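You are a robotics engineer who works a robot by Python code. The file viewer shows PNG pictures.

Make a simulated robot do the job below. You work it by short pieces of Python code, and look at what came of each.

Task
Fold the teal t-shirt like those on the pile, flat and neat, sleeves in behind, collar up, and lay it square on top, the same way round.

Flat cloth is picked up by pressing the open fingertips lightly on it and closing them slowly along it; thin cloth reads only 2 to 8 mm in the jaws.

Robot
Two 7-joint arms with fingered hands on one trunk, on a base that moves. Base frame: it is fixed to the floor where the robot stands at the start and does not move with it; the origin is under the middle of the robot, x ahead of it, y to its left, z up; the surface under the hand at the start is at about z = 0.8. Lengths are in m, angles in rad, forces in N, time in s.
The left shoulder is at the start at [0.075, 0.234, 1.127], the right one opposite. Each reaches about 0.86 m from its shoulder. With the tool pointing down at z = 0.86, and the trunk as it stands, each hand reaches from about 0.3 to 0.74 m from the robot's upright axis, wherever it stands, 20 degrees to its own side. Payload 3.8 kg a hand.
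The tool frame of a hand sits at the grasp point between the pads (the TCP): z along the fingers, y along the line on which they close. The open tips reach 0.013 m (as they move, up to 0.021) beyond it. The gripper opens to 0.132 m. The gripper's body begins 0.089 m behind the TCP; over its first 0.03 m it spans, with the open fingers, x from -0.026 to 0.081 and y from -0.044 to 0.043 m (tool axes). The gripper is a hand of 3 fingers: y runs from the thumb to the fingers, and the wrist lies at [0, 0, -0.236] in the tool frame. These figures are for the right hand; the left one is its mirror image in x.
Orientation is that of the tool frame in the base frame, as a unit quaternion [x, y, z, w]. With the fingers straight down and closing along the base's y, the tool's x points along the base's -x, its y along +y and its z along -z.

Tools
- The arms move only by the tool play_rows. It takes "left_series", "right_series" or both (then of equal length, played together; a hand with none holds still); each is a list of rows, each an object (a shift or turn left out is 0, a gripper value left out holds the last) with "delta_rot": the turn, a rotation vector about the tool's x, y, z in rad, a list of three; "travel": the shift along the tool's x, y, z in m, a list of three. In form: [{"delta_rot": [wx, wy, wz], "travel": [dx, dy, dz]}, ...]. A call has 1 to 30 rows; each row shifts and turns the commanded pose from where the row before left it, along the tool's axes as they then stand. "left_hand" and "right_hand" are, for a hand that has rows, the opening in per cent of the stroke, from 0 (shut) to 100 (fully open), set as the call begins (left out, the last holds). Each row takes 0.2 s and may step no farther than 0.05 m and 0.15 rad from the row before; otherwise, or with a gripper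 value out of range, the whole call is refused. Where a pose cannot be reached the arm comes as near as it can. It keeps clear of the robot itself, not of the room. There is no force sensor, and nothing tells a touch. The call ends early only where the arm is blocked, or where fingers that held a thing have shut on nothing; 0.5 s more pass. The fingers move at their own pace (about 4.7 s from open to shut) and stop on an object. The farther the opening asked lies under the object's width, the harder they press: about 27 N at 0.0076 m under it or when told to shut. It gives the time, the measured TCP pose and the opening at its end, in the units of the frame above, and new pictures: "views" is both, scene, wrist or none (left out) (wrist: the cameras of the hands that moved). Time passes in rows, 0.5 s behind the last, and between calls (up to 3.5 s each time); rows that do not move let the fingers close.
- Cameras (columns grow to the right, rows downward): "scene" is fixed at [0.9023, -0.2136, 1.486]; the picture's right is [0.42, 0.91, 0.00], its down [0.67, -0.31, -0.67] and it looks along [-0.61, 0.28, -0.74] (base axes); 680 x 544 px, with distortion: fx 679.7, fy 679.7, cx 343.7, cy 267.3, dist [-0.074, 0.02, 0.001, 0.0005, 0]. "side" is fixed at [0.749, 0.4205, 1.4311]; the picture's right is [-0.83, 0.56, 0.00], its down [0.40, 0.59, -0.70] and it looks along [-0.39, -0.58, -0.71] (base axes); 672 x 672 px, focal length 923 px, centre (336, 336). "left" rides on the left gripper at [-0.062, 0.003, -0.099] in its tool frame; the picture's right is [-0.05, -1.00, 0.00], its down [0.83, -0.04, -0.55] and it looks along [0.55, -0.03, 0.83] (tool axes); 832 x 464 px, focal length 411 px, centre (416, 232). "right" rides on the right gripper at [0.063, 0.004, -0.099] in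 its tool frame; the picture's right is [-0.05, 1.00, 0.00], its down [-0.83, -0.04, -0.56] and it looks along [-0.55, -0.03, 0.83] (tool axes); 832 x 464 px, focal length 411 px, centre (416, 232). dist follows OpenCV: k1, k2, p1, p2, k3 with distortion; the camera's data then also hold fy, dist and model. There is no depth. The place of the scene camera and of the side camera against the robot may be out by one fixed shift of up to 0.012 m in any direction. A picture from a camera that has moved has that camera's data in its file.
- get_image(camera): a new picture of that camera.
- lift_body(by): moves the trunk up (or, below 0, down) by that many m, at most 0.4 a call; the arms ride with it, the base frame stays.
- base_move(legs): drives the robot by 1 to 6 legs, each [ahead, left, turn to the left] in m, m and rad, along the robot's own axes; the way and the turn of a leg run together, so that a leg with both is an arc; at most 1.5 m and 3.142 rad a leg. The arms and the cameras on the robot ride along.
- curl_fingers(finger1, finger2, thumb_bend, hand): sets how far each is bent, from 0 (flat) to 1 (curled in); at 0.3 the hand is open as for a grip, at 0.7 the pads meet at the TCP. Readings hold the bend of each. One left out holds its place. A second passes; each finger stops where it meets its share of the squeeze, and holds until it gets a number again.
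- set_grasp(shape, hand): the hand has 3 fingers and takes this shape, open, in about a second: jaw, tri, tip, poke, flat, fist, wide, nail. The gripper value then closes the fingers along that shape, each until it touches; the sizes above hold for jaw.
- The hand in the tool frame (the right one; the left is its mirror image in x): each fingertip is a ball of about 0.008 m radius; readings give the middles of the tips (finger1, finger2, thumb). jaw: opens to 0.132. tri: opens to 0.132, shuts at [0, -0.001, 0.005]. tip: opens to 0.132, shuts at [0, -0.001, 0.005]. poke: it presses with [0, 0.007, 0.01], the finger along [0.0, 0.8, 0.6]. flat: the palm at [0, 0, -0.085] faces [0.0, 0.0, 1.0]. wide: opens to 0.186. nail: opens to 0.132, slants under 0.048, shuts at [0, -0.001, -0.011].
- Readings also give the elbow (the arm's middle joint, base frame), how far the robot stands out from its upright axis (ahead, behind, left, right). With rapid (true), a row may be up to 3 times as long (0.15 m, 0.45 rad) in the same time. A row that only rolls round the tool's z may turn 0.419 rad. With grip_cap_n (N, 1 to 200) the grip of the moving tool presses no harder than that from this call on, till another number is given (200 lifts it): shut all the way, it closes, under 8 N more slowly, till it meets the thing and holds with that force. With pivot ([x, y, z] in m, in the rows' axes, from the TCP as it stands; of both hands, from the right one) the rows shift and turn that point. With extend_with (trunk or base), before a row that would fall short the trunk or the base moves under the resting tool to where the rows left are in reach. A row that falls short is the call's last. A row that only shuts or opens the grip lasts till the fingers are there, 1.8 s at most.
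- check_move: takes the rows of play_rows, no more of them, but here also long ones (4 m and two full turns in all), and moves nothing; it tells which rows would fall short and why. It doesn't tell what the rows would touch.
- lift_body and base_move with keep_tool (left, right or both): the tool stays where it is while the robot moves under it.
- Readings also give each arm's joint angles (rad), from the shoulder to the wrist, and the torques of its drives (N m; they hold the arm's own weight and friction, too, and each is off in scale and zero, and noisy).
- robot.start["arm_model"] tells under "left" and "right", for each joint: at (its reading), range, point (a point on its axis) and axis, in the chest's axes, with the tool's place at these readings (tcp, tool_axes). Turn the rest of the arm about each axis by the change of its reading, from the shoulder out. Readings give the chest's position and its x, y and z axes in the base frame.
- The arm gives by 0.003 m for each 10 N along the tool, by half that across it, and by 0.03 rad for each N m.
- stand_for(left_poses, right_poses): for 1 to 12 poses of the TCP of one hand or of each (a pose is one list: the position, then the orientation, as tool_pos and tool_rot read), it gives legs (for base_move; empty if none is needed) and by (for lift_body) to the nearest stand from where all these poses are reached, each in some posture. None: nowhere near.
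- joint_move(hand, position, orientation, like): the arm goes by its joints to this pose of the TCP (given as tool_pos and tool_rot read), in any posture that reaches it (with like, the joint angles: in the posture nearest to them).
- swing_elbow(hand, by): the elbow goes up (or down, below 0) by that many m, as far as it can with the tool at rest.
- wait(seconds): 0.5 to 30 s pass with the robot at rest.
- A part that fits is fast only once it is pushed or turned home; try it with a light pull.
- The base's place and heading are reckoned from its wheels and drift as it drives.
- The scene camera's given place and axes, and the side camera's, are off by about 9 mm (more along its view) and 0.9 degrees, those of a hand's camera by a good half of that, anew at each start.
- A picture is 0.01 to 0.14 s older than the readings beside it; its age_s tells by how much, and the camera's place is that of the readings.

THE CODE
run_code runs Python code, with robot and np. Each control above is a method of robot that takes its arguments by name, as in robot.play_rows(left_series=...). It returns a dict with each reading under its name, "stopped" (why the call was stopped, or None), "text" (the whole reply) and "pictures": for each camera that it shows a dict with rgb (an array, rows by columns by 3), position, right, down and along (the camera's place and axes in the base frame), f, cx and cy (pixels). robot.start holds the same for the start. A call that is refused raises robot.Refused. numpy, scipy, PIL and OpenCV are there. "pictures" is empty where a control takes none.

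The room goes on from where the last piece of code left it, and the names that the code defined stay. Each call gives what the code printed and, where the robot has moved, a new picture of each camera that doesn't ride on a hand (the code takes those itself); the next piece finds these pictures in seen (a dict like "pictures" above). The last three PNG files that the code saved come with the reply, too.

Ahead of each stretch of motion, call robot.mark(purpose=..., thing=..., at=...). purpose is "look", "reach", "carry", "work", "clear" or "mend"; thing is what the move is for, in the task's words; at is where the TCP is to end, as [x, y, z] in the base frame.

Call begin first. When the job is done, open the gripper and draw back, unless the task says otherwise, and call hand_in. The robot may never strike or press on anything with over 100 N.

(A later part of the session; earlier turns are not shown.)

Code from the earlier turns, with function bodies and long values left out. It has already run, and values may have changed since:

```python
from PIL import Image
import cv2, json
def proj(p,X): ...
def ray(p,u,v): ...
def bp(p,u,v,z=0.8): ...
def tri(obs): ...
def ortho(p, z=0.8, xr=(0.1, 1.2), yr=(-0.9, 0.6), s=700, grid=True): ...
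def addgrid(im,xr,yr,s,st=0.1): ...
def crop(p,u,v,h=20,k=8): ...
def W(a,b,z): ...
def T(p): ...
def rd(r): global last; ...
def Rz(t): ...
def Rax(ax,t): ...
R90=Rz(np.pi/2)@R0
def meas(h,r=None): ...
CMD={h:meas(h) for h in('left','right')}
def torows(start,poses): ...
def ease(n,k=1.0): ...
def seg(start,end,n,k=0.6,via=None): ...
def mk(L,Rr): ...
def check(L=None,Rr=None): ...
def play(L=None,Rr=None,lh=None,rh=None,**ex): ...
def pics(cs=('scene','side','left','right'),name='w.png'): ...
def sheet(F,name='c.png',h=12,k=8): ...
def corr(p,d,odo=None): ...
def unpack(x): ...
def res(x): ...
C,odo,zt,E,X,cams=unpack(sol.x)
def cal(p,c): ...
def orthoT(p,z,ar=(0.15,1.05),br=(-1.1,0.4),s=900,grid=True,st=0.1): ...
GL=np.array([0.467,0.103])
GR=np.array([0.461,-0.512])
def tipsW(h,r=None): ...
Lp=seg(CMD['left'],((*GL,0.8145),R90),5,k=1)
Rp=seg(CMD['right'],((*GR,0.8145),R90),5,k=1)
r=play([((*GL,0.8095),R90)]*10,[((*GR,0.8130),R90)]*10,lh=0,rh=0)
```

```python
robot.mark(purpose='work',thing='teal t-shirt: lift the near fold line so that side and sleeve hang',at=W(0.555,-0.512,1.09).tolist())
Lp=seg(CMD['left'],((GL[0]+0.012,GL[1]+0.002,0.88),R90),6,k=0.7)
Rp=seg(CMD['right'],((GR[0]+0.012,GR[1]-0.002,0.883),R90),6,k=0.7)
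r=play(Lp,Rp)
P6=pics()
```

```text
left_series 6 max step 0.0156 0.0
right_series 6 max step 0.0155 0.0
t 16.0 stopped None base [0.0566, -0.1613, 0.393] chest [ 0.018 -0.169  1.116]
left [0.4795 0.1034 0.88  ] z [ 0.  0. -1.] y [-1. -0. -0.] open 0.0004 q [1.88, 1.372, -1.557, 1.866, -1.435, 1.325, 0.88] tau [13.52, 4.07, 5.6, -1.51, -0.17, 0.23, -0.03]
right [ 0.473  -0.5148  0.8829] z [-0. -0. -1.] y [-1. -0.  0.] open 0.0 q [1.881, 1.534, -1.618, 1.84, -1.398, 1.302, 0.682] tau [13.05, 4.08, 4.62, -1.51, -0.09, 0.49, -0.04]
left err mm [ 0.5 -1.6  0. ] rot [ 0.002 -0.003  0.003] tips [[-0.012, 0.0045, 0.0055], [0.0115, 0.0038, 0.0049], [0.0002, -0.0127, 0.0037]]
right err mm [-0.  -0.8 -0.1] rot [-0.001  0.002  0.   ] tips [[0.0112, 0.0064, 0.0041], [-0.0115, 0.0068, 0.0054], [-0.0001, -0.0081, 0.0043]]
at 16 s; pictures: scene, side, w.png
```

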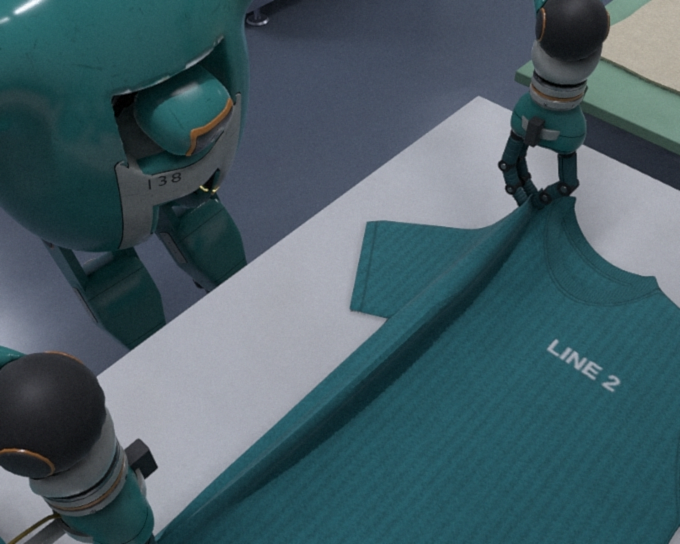

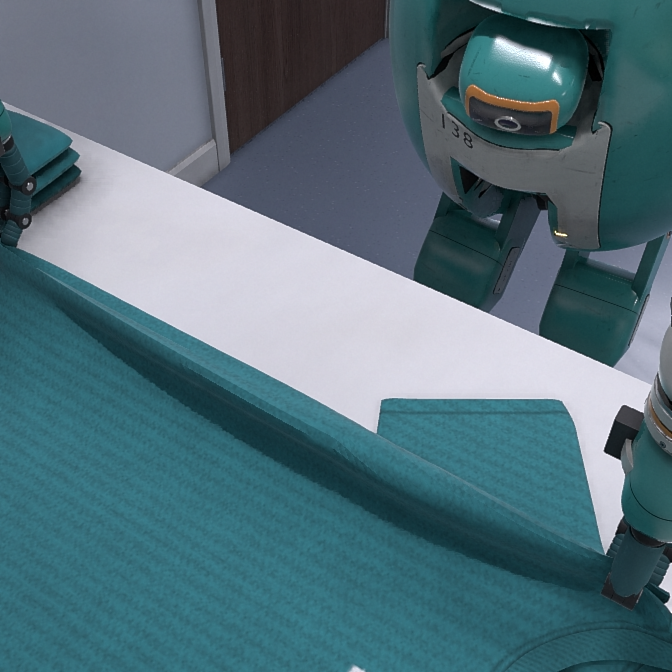

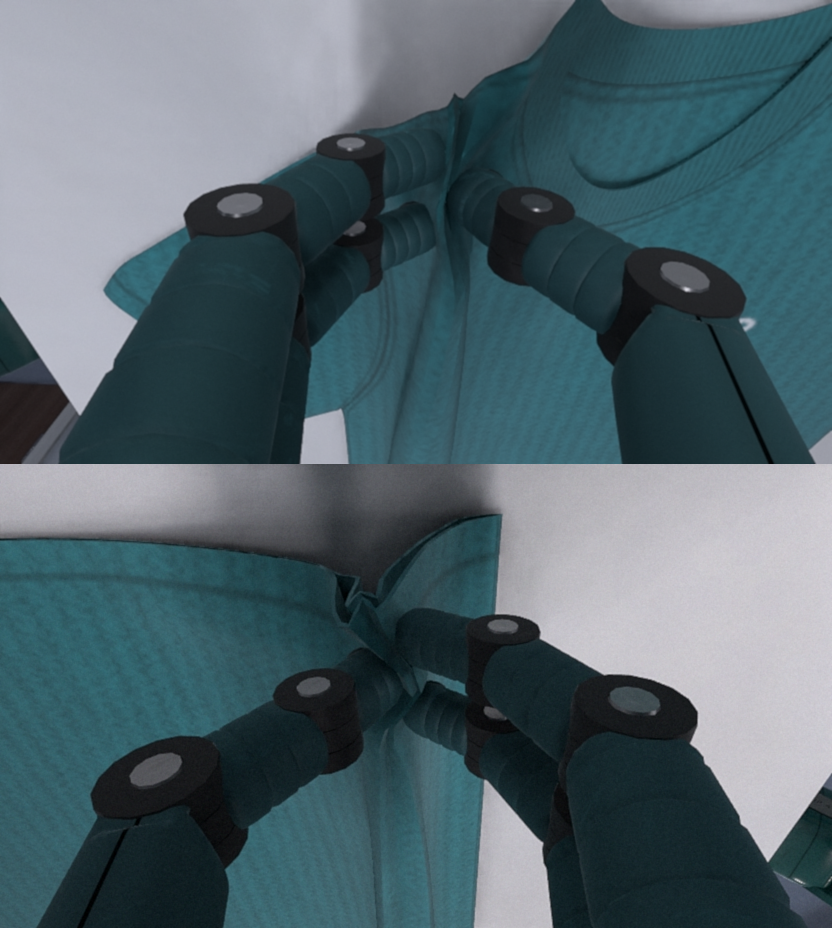

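```python
Lp=seg(CMD['left'],((0.575,GL[1]+0.004,1.085),R90),14,k=0.7)
Rp=seg(CMD['right'],((0.569,GR[1]-0.003,1.088),R90),14,k=0.7)
c=robot.check_move(**mk(Lp,Rp));print(c['text'])
if 'every row is in reach' in c['text']:
    r=play(Lp,Rp)
    P7=pics()
```

```text
left_series 14 max step 0.0217 0.0
right_series 14 max step 0.0217 0.0
every row is in reach
left fingertips at the last pose, as now bent (base frame): [[0.483, 0.324, 1.079], [0.493, 0.303, 1.08], [0.504, 0.32, 1.081]]
right fingertips at the last pose, as now bent (base frame): [[0.721, -0.276, 1.084], [0.711, -0.254, 1.083], [0.729, -0.26, 1.084]]
left_series 14 max step 0.0217 0.0
right_series 14 max step 0.0217 0.0
t 19.4 stopped None base [0.0566, -0.1613, 0.393] chest [ 0.019 -0.169  1.114]
left [0.575  0.1058 1.0851] z [-0.  0. -1.] y [-1.   -0.01  0.  ] open 0.0004 q [2.224, 1.138, -1.473, 1.183, -1.257, 1.789, 0.552] tau [16.81, 2.87, 4.51, -1.54, -0.41, 0.17, -0.02]
right [ 0.5693 -0.5155  1.0873] z [-0.  0. -1.] y [-1. -0.  0.] open 0.0 q [2.217, 1.258, -1.504, 1.148, -1.267, 1.805, 0.387] tau [16.23, 3.13, 3.39, -1.88, -0.57, 0.11, 0.04]
left err mm [-0.  -1.2  0.1] rot [0.002 0.001 0.006] tips [[-0.012, 0.0045, 0.0055], [0.0115, 0.0038, 0.0049], [0.0002, -0.0127, 0.0037]]
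right err mm [ 0.3 -0.5 -0.7] rot [0.003 0.002 0.004] tips [[0.0112, 0.0064, 0.0041], [-0.0115, 0.0068, 0.0054], [-0.0001, -0.0081, 0.0043]]
at 20 s; pictures: scene, side, w.png
```

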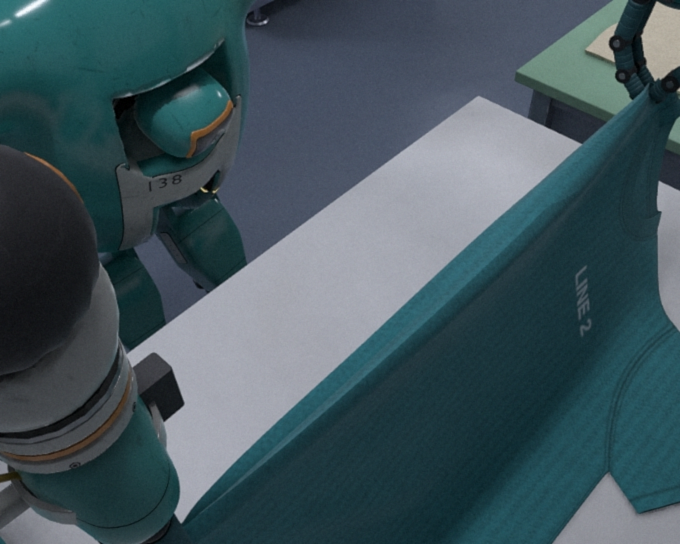

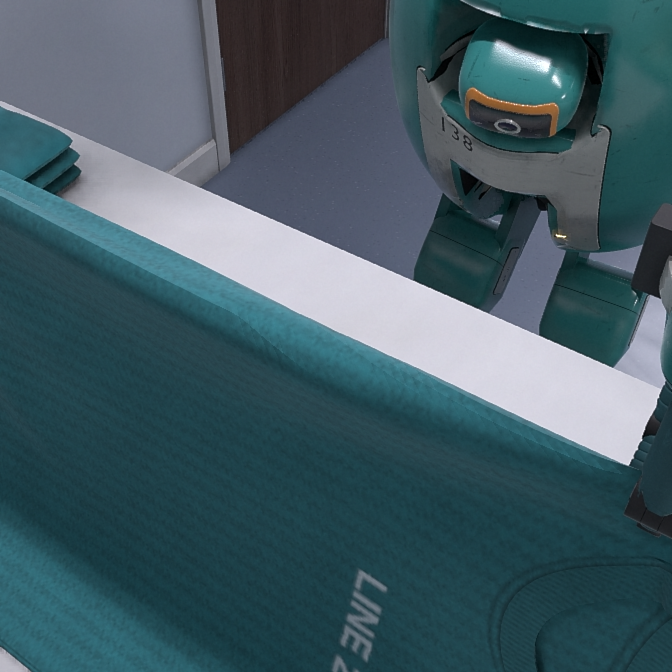

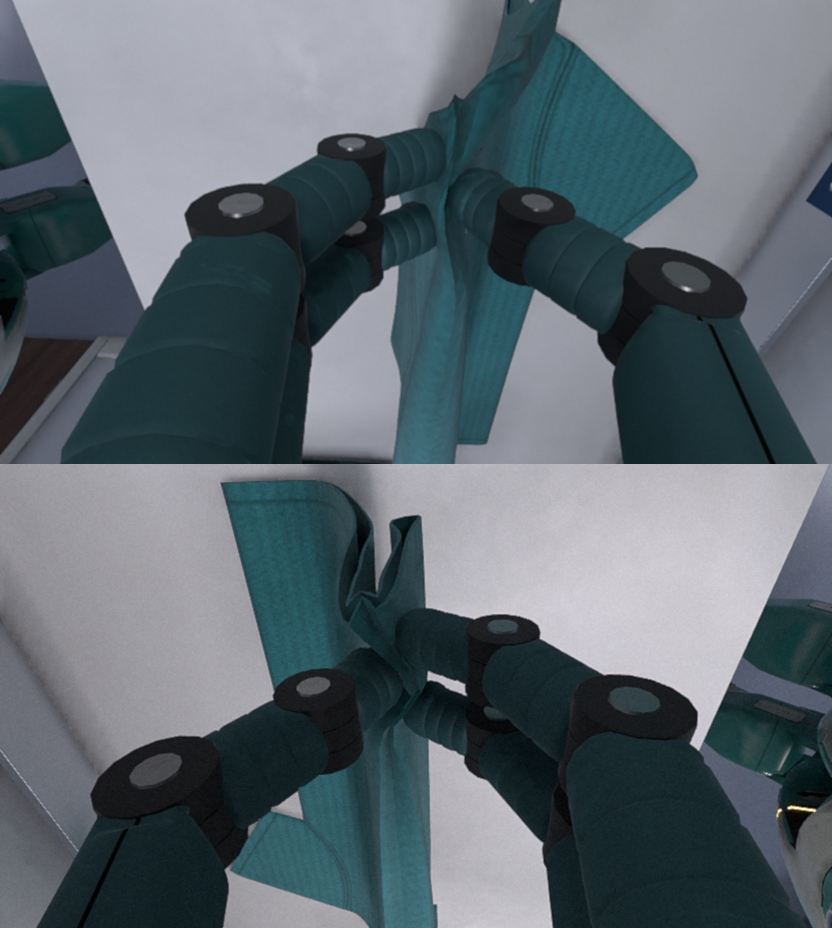

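```python
S=cams['S'];D=cams['D']
print(T(bp(S,609,470,0.801)),T(bp(cal(P7['right'],'right'),221,18,0.801)))
Rt=Rax([0,1,0],-0.15)@R90
print(Rt[:,2])
Lp=seg(CMD['left'],((0.303,GL[1]+0.004,0.824),Rt),22,k=0.5)
Rp=seg(CMD['right'],((0.299,GR[1]-0.003,0.827),Rt),22,k=0.5)
c=robot.check_move(**mk(Lp,Rp));print(c['text'])
if 'every row is in reach' in c['text']:
    robot.mark(purpose='work',thing='teal t-shirt: lay it down with the near side and sleeve folded under',at=W(0.299,-0.515,0.827).tolist())
    r=play(Lp,Rp)
    P8=pics()
```

```text
[ 0.73991534 -0.12351457  0.801     ] [ 0.72417331 -0.54035753  0.801     ]
[ 0.14943813  0.         -0.98877108]
left_series 22 max step 0.0214 0.009
right_series 22 max step 0.0213 0.009
left hand would fall short: row 20, 21, 22 (row 20: joint 4, 6 at its end (1 is at the shoulder); short by 0.011 m and 0.0 rad; another posture of the arm reaches the last pose; with extend_with the robot looks for a place from which the rows are in reach)
left fingertips at the last pose, as now bent (base frame): [[0.232, 0.222, 0.817], [0.242, 0.2, 0.818], [0.253, 0.218, 0.822]]
right fingertips at the last pose, as now bent (base frame): [[0.471, -0.378, 0.822], [0.461, -0.356, 0.821], [0.479, -0.361, 0.824]]
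at 20 s; pictures: scene, side
```

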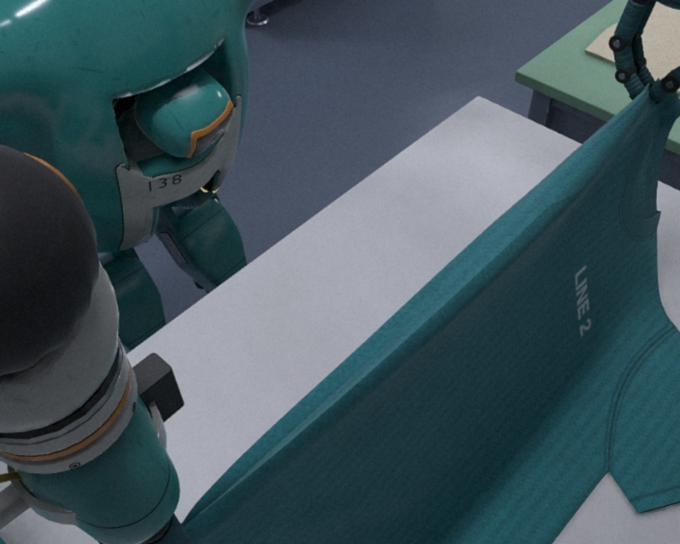

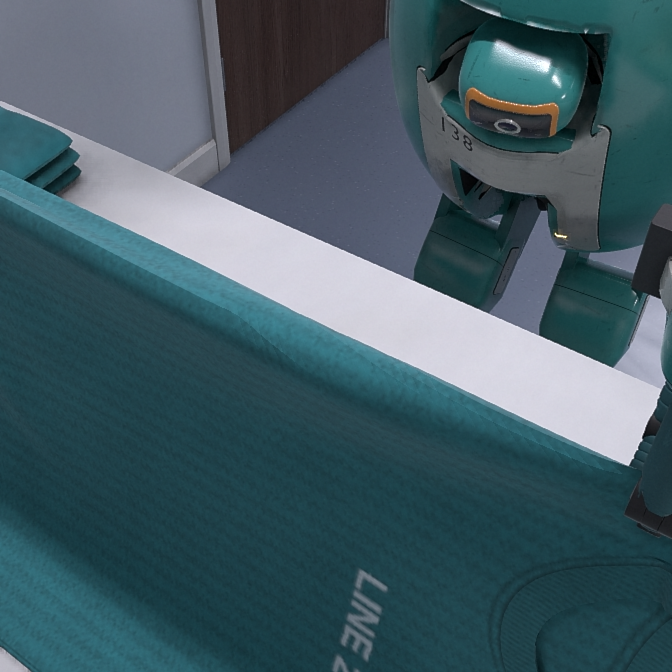

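```python
Lp=seg(CMD['left'],((0.312,GL[1]+0.004,0.822),R90),22,k=0.5)
Rp=seg(CMD['right'],((0.308,GR[1]-0.003,0.825),R90),22,k=0.5)
c=robot.check_move(**mk(Lp,Rp));print(c['text'])
if 'every row is in reach' in c['text']:
    robot.mark(purpose='work',thing='teal t-shirt: lay it down with the near side and sleeve folded under',at=W(0.308,-0.515,0.825).tolist())
    r=play(Lp,Rp)
    P8=pics()
```

```text
left_series 22 max step 0.0211 0.0
right_series 22 max step 0.021 0.0
every row is in reach
left fingertips at the last pose, as now bent (base frame): [[0.24, 0.225, 0.816], [0.25, 0.203, 0.817], [0.261, 0.221, 0.818]]
right fingertips at the last pose, as now bent (base frame): [[0.479, -0.375, 0.821], [0.469, -0.353, 0.82], [0.487, -0.358, 0.821]]
left_series 22 max step 0.0211 0.0
right_series 22 max step 0.021 0.0
t 25.2 stopped None base [0.0566, -0.1613, 0.393] chest [ 0.019 -0.169  1.113]
left [0.3123 0.1054 0.8216] z [ 0.  0. -1.] y [-1.  0. -0.] open 0.0004 q [1.738, 1.63, -1.648, 2.482, -1.74, 1.178, 1.257] tau [7.84, 4.95, 3.9, 0.35, -0.11, 0.39, -0.02]
right [ 0.3076 -0.5156  0.8254] z [ 0. -0. -1.] y [-1.  0. -0.] open 0.0 q [1.74, 1.873, -1.724, 2.431, -1.681, 1.115, 0.951] tau [5.79, 3.81, 2.9, -0.72, -0.23, 0.44, 0.0]
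left err mm [ 0.3 -1.6 -0.4] rot [ 0.002 -0.003 -0.003] tips [[-0.012, 0.0045, 0.0055], [0.0115, 0.0038, 0.0049], [0.0002, -0.0127, 0.0037]]
right err mm [-0.4 -0.6  0.4] rot [-0.004 -0.001 -0.003] tips [[0.0112, 0.0064, 0.0041], [-0.0115, 0.0068, 0.0054], [-0.0001, -0.0081, 0.0043]]
at 25 s; pictures: scene, side, w.png
```

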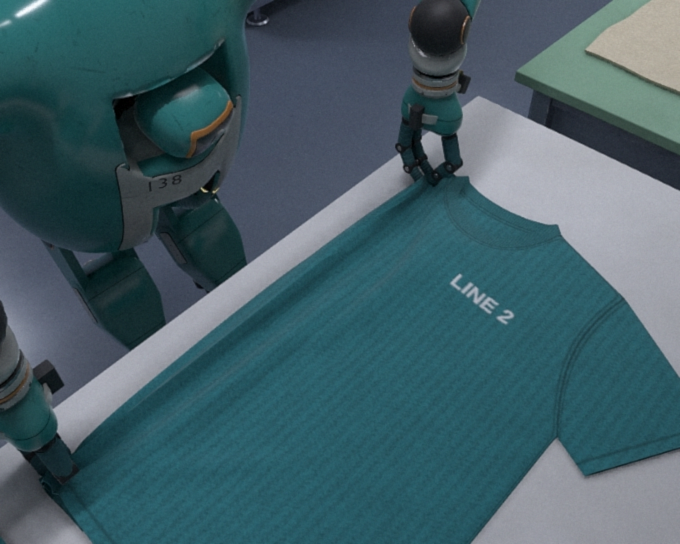

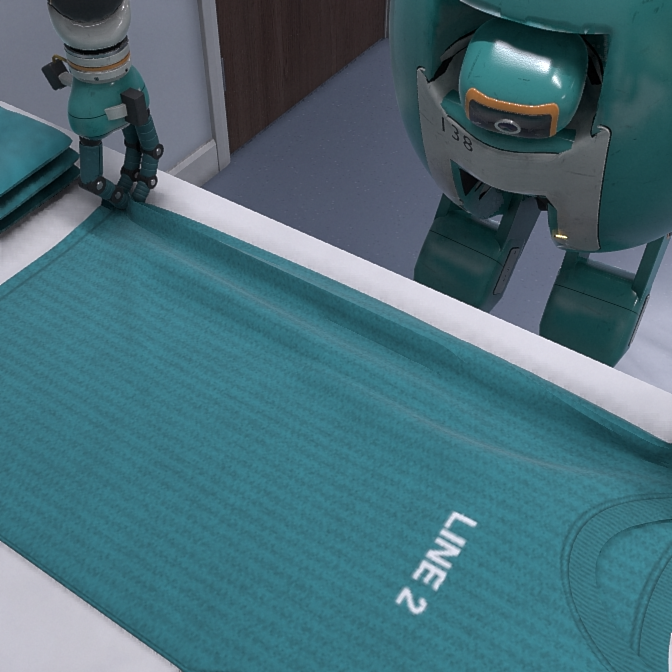

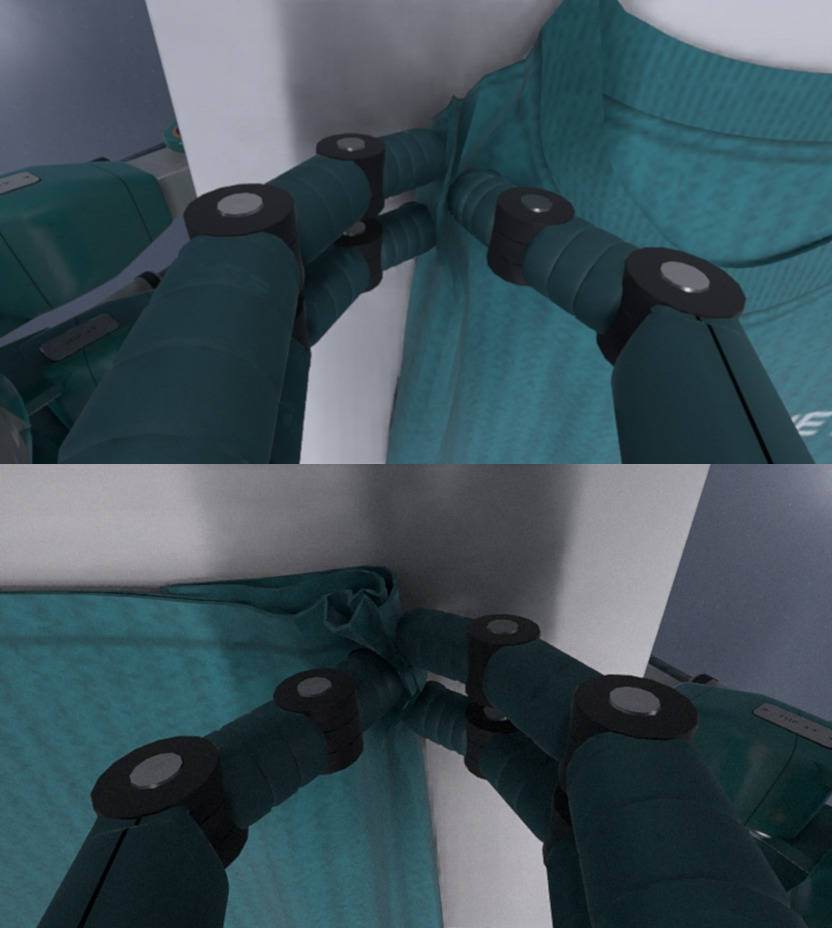

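```python
def Sv(Q): return cal(Q['scene'],'scene')
def Dv(Q): return cal(Q['side'],'side')
Image.fromarray(orthoT(Sv(P8),0.803,(0.2,0.9),(-0.65,0.25),1400,st=0.05)).save('s.png')
Image.fromarray(orthoT(Dv(P8),0.803,(0.2,0.9),(-0.65,0.25),1400,st=0.05)).save('d.png')
```

```text
at 25 s; pictures: s.png, d.png
```

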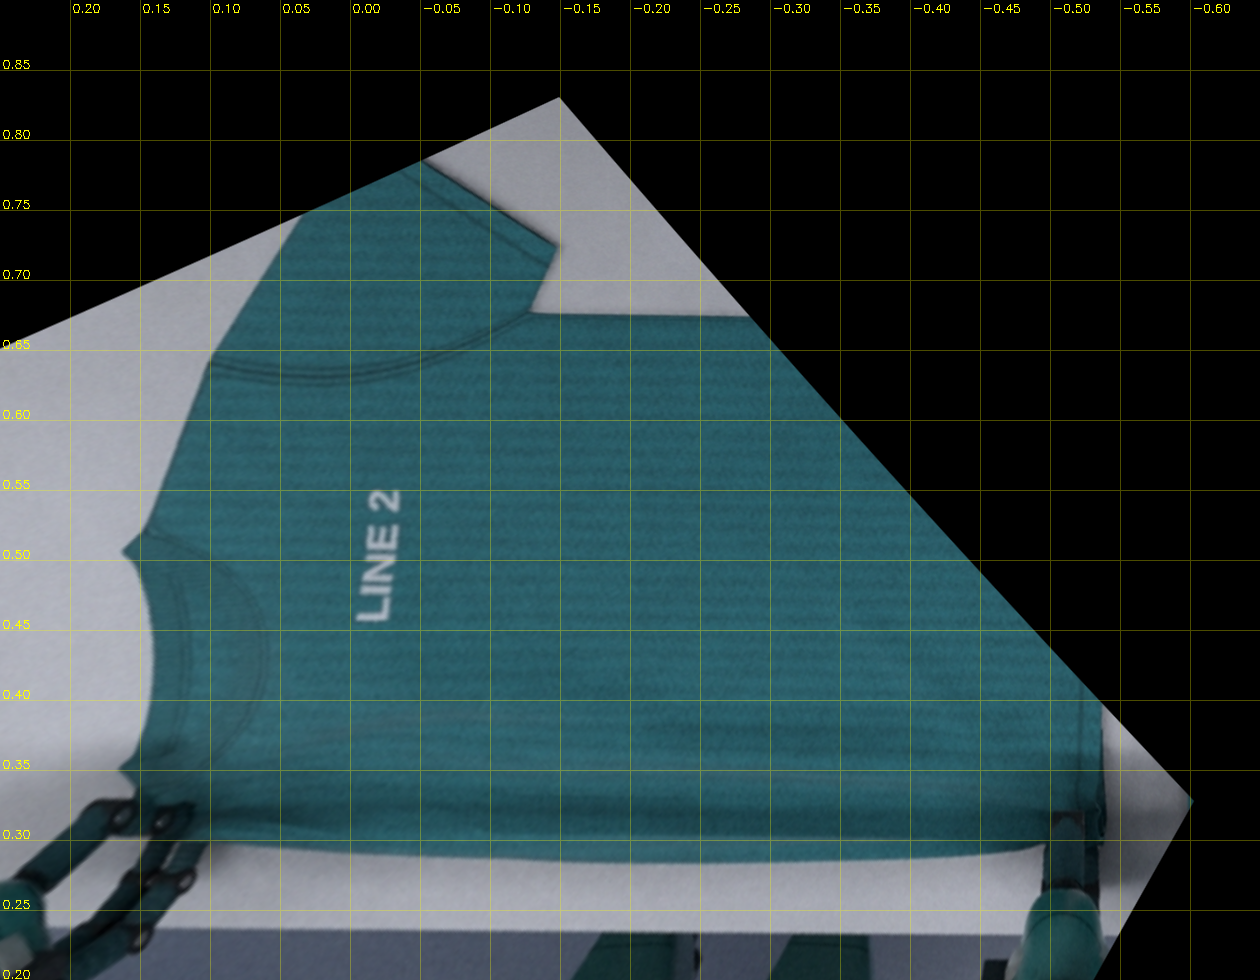

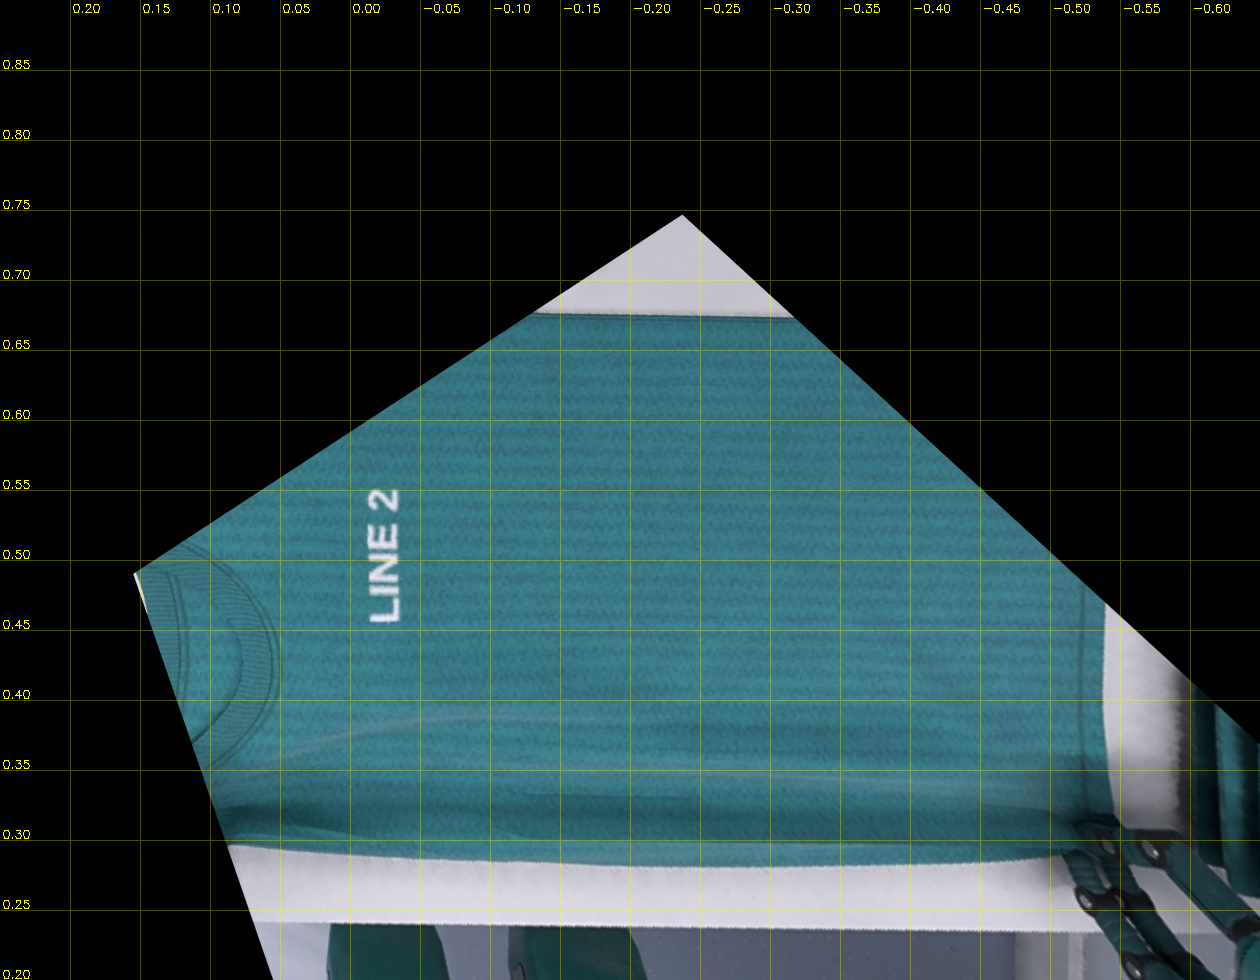

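```python
GL2=np.array([0.565,0.100]);GR2=np.array([0.557,-0.513])
def hold(h,n): return [CMD[h]]*n
def rel(h,G,zt_):
    p,R=CMD[h]
    s=[(p,R)]*3+seg((p,R),(p+[0,0,0.008],R),2,k=0)
    s+=seg(s[-1],((*G,zt_),R),14,k=0.7,via=(p[0]+0.01,p[1],0.95))
    return s
Lp=rel('left',GL2,0.85);Rp=rel('right',GR2,0.85)
c=robot.check_move(**mk(Lp,Rp));print(c['text'])
if 'every row is in reach' in c['text']:
    robot.mark(purpose='reach',thing='teal t-shirt, far fold line at shoulder and hem',at=W(*GR2,0.82).tolist())
    r=play(Lp,Rp,lh=36,rh=36)
    P9=pics()
    Image.fromarray(orthoT(Sv(P9),0.803,(0.2,0.9),(-0.65,0.25),1400,st=0.05)).save('s.png')
```

```text
left_series 19 max step 0.0323 0.0
right_series 19 max step 0.0318 0.0
every row is in reach
left fingertips at the last pose, as now bent (base frame): [[0.477, 0.314, 0.844], [0.487, 0.293, 0.845], [0.498, 0.31, 0.846]]
right fingertips at the last pose, as now bent (base frame): [[0.709, -0.279, 0.845], [0.699, -0.257, 0.845], [0.717, -0.262, 0.845]]
left_series 19 max step 0.0323 0.0
right_series 19 max step 0.0318 0.0
t 30.2 stopped None base [0.0566, -0.1613, 0.393] chest [ 0.019 -0.169  1.114]
left [0.5655 0.099  0.8495] z [ 0.  0. -1.] y [-1. -0. -0.] open 0.0481 q [1.843, 1.141, -1.553, 1.45, -1.417, 1.33, 0.684] tau [16.35, 5.48, 4.9, -0.64, -0.12, -0.09, -0.01]
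right [ 0.557  -0.513   0.8494] z [-0.  0. -1.] y [-1. -0.  0.] open 0.0489 q [1.833, 1.29, -1.611, 1.442, -1.368, 1.292, 0.52] tau [16.39, 5.54, 4.16, -1.33, -0.12, -0.07, 0.03]
left err mm [ 0.5 -1.  -0.5] rot [ 0.003 -0.001  0.   ] tips [[-0.0115, 0.0325, 0.0053], [0.0124, 0.032, 0.0055], [-0.0002, -0.0325, 0.0037]]
right err mm [-0.  -0.  -0.6] rot [0.001 0.003 0.   ] tips [[0.012, 0.0327, 0.0047], [-0.0116, 0.0318, 0.005], [-0.0002, -0.0326, 0.0044]]
at 30 s; pictures: scene, side, w.png, s.png
```

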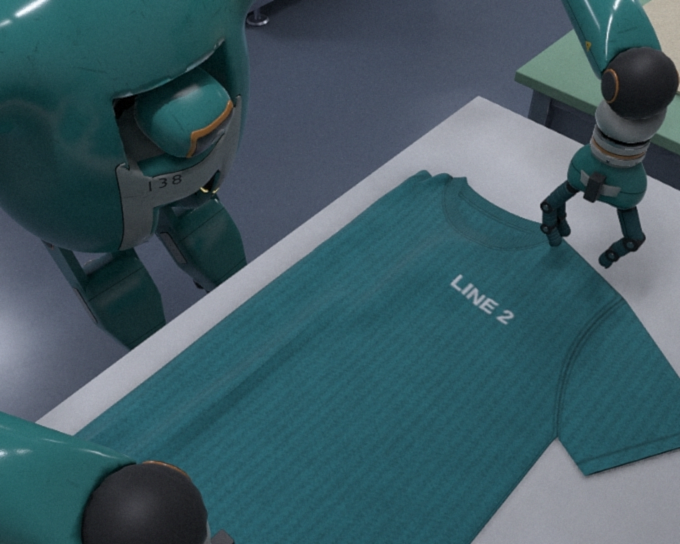

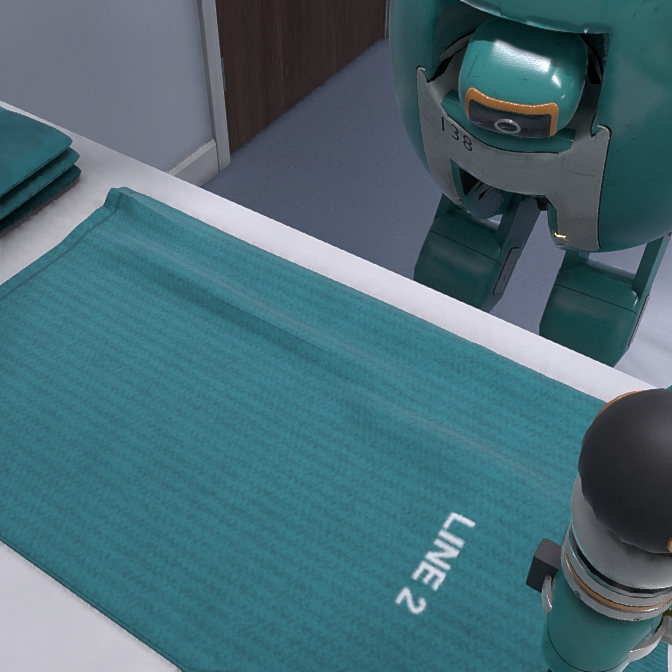

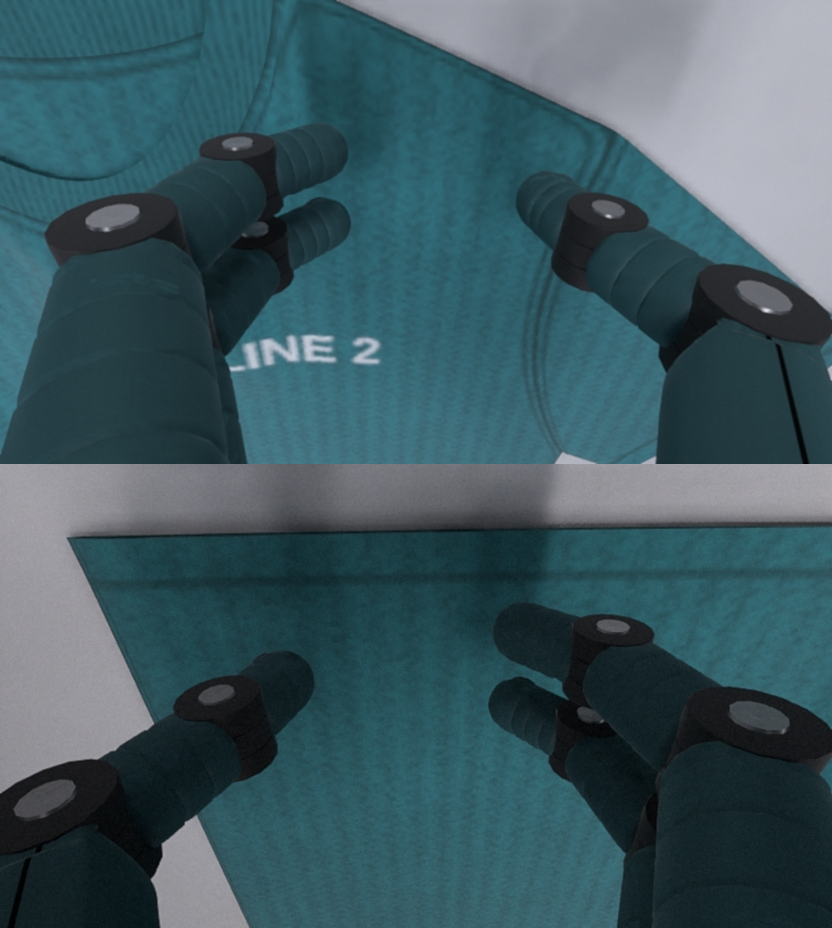

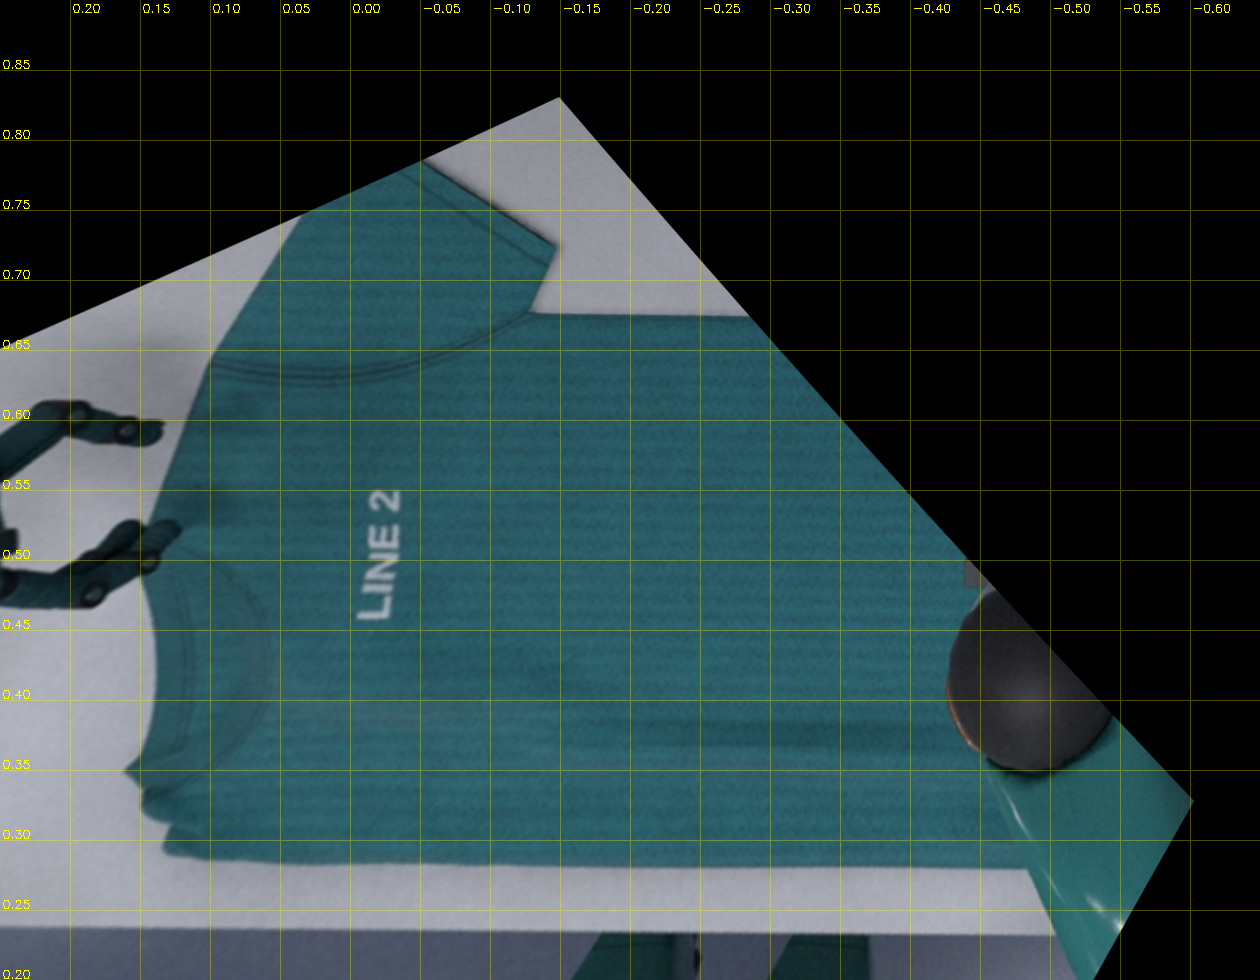

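```python
R9=cal(P9['right'],'right');L9=cal(P9['left'],'left')
print(T(bp(R9,67,74,0.803)),T(bp(R9,248,463,0.803)),T(bp(L9,613,131,0.801)),T(bp(L9,562,452,0.801)))
GL2=np.array([0.560,0.100]);GR2=np.array([0.553,-0.514])
Lp=seg(CMD['left'],((*GL2,0.8100),R90),6,k=1)
Rp=seg(CMD['right'],((*GR2,0.8135),R90),6,k=1)
r=play(Lp,Rp)
```

```text
[ 0.66466259 -0.54634488  0.803     ] [ 0.67177727 -0.30653906  0.803     ] [0.63805319 0.10457098 0.801     ] [ 0.67466853 -0.12497218  0.801     ]
left_series 6 max step 0.0097 0.0
right_series 6 max step 0.0088 0.0
t 31.6 stopped None base [0.0566, -0.1613, 0.393] chest [ 0.018 -0.169  1.114]
left [0.5597 0.099  0.8112] z [ 0.  0. -1.] y [-1.  0. -0.] open 0.0481 q [1.799, 1.124, -1.597, 1.459, -1.443, 1.244, 0.7] tau [14.94, 5.49, 4.44, -0.64, 0.0, 0.18, -0.04]
right [ 0.5536 -0.5147  0.8151] z [-0. -0. -1.] y [-1. -0.  0.] open 0.0489 q [1.801, 1.271, -1.663, 1.44, -1.377, 1.208, 0.524] tau [13.08, 4.52, 3.2, -1.59, 0.14, -0.01, -0.05]
left err mm [-0.3 -1.   1.2] rot [ 0.004 -0.002 -0.003] tips [[-0.0115, 0.0325, 0.0053], [0.0124, 0.032, 0.0055], [-0.0002, -0.0325, 0.0037]]
right err mm [ 0.6 -0.7  1.6] rot [-0.003  0.001  0.   ] tips [[0.012, 0.0327, 0.0047], [-0.0116, 0.0318, 0.005], [-0.0002, -0.0326, 0.0044]]
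at 32 s; pictures: scene, side
```

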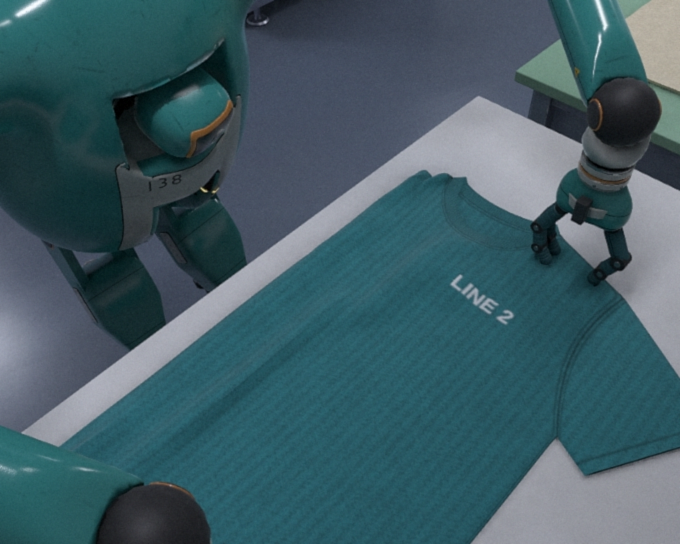

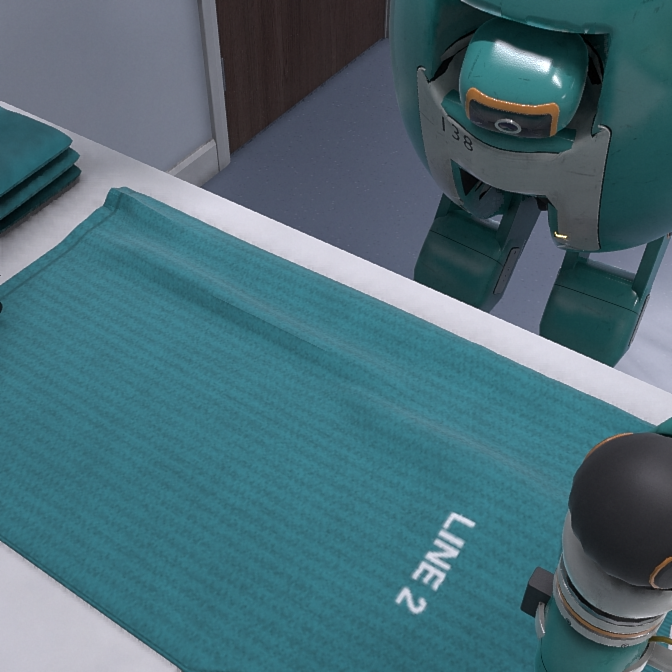

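```python
robot.mark(purpose='work',thing='teal t-shirt: pinch the far fold line',at=W(*GR2,0.813).tolist())
r=play([((*GL2,0.8090),R90)]*9,[((*GR2,0.8128),R90)]*9,lh=0,rh=0)
P10=pics()
print(T(tri([(S,208,148),(D,512,108)])[0]), T(tri([(S,233,104),(D,556,105)])[0]))
```

```text
left_series 9 max step 0.001 0.0
right_series 9 max step 0.0007 0.0
t 33.9 stopped None base [0.0566, -0.1613, 0.393] chest [ 0.018 -0.169  1.114]
left [0.5593 0.0988 0.8117] z [ 0.  0. -1.] y [-1.  0. -0.] open 0.0 q [1.801, 1.124, -1.597, 1.461, -1.443, 1.244, 0.702] tau [13.56, 4.9, 3.55, -0.99, -0.16, 0.08, -0.04]
right [ 0.5533 -0.514   0.8159] z [ 0. -0. -1.] y [-1. -0. -0.] open 0.0 q [1.801, 1.272, -1.662, 1.443, -1.379, 1.204, 0.527] tau [11.68, 4.99, 2.44, -1.2, -0.03, 0.19, -0.04]
left err mm [-0.7 -1.2  2.7] rot [ 0.004 -0.002 -0.003] tips [[-0.012, 0.0126, 0.0066], [0.0124, 0.012, 0.007], [0.0, -0.0069, 0.0049]]
right err mm [ 0.3 -0.   3.1] rot [-0.001 -0.003  0.   ] tips [[0.0121, 0.0116, 0.0062], [-0.0117, 0.0113, 0.0058], [-0.0005, -0.0069, 0.0052]]
[ 0.15906908 -0.15668357  0.96085557] [ 0.16575936 -0.11060074  0.99343763]
at 34 s; pictures: scene, side, w.png
```

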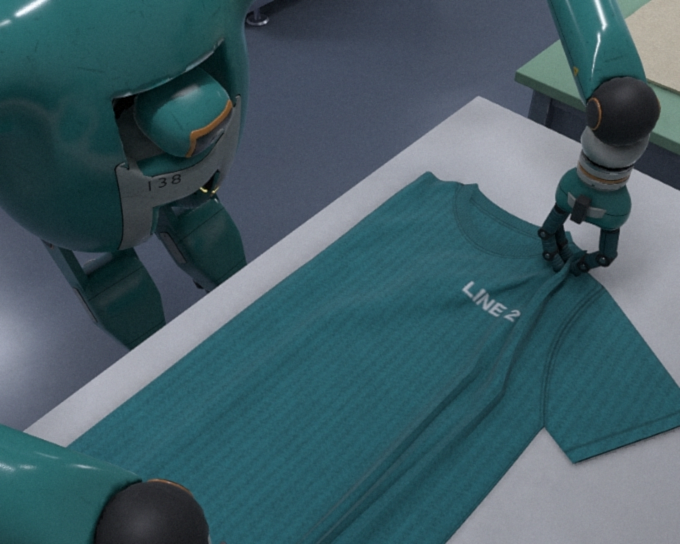

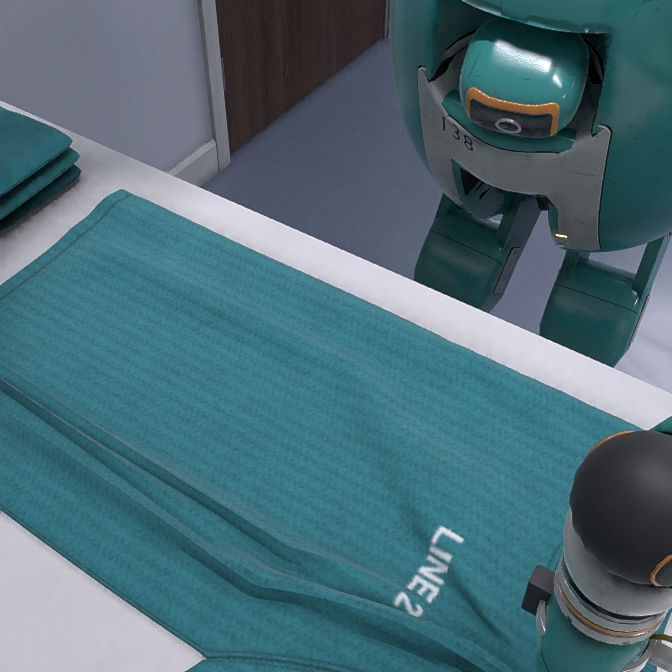

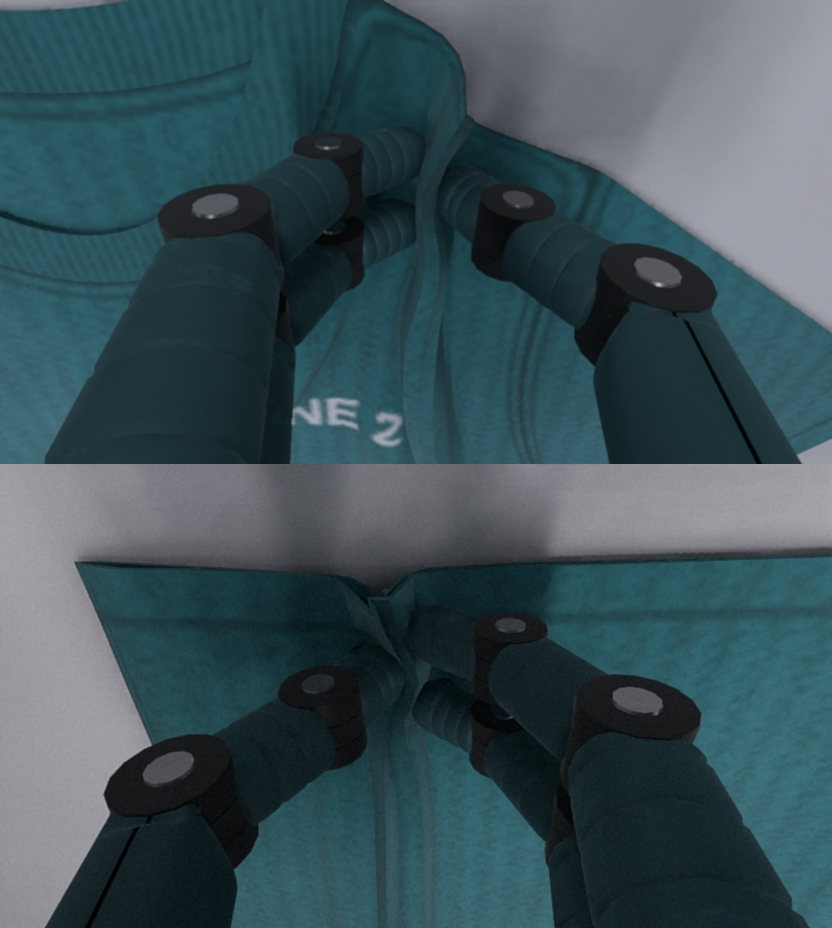

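```python
from scipy.interpolate import CubicSpline
def spl(pts,n,k=0.6):
    pts=np.array(pts,float);d=np.r_[0,np.cumsum(np.linalg.norm(np.diff(pts,axis=0),axis=1))]
    cs=CubicSpline(d/d[-1],pts,bc_type='natural');return cs(ease(n,k))
robot.mark(purpose='work',thing='teal t-shirt: lift the far fold line so that side and sleeve hang',at=W(0.305,-0.516,1.07).tolist())
Lp=seg(CMD['left'],((0.532,0.103,0.885),R90),6,k=0.6,via=(0.555,0.101,0.85))
Rp=seg(CMD['right'],((0.525,-0.516,0.888),R90),6,k=0.6,via=(0.548,-0.515,0.853))
r=play(Lp,Rp)
P11=pics()
```

```text
left_series 6 max step 0.0172 0.0
right_series 6 max step 0.017 0.0
t 36.1 stopped None base [0.0566, -0.1613, 0.393] chest [ 0.019 -0.169  1.113]
left [0.5318 0.1013 0.8848] z [-0. -0. -1.] y [-1. -0.  0.] open 0.0 q [1.901, 1.258, -1.543, 1.63, -1.395, 1.367, 0.759] tau [15.78, 4.44, 5.35, -1.71, -0.12, 0.28, -0.08]
right [ 0.5246 -0.5165  0.8878] z [ 0.  0. -1.] y [-1. -0.  0.] open 0.0 q [1.906, 1.415, -1.613, 1.613, -1.356, 1.34, 0.579] tau [15.09, 4.95, 4.52, -1.68, -0.29, 0.31, 0.04]
left err mm [-0.2 -1.7 -0.2] rot [-0.003  0.001  0.   ] tips [[-0.0114, 0.0111, 0.0053], [0.0124, 0.0113, 0.0052], [0.0, -0.0069, 0.0049]]
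right err mm [-0.4 -0.5 -0.2] rot [0. 0. 0.] tips [[0.0119, 0.0082, 0.0054], [-0.0118, 0.0084, 0.0047], [-0.0002, -0.0047, 0.0041]]
at 37 s; pictures: scene, side, w.png
```

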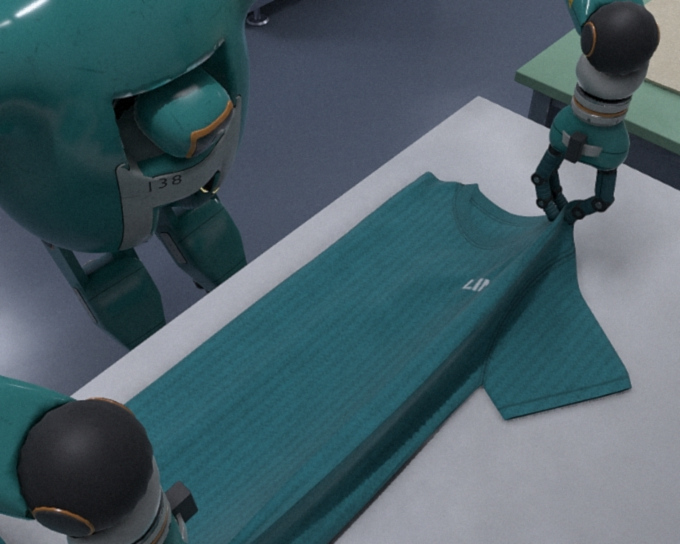

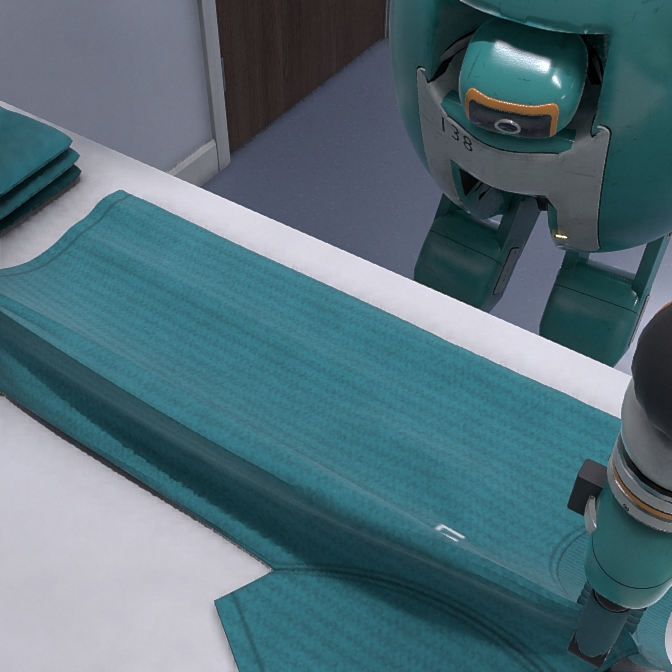

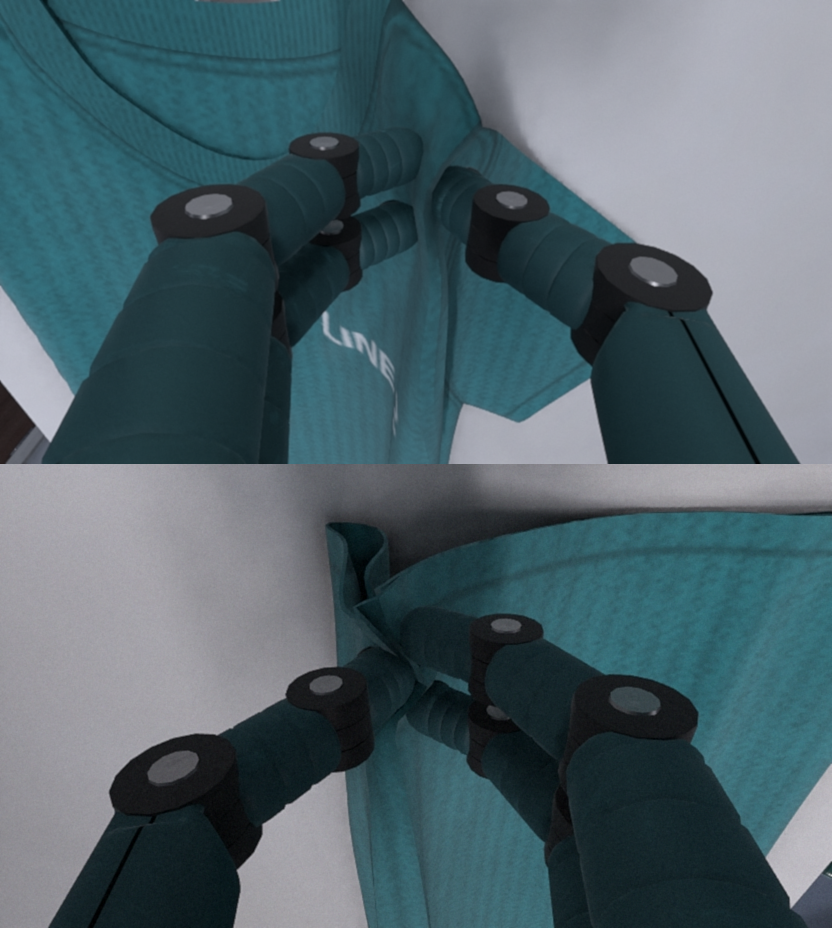

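```python
def zoom(p,u0,v0,u1,v1,k=4,g=0.6):
    im=p['rgb'][v0:v1,u0:u1].astype(float)/255
    return cv2.resize((im**g*255).astype(np.uint8),None,fx=k,fy=k,interpolation=cv2.INTER_CUBIC)
Image.fromarray(np.hstack([zoom(P11['right'],290,20,480,260),zoom(P6['right'],320,20,510,260)])).save('z.png')
```

```text
at 37 s; pictures: z.png
```

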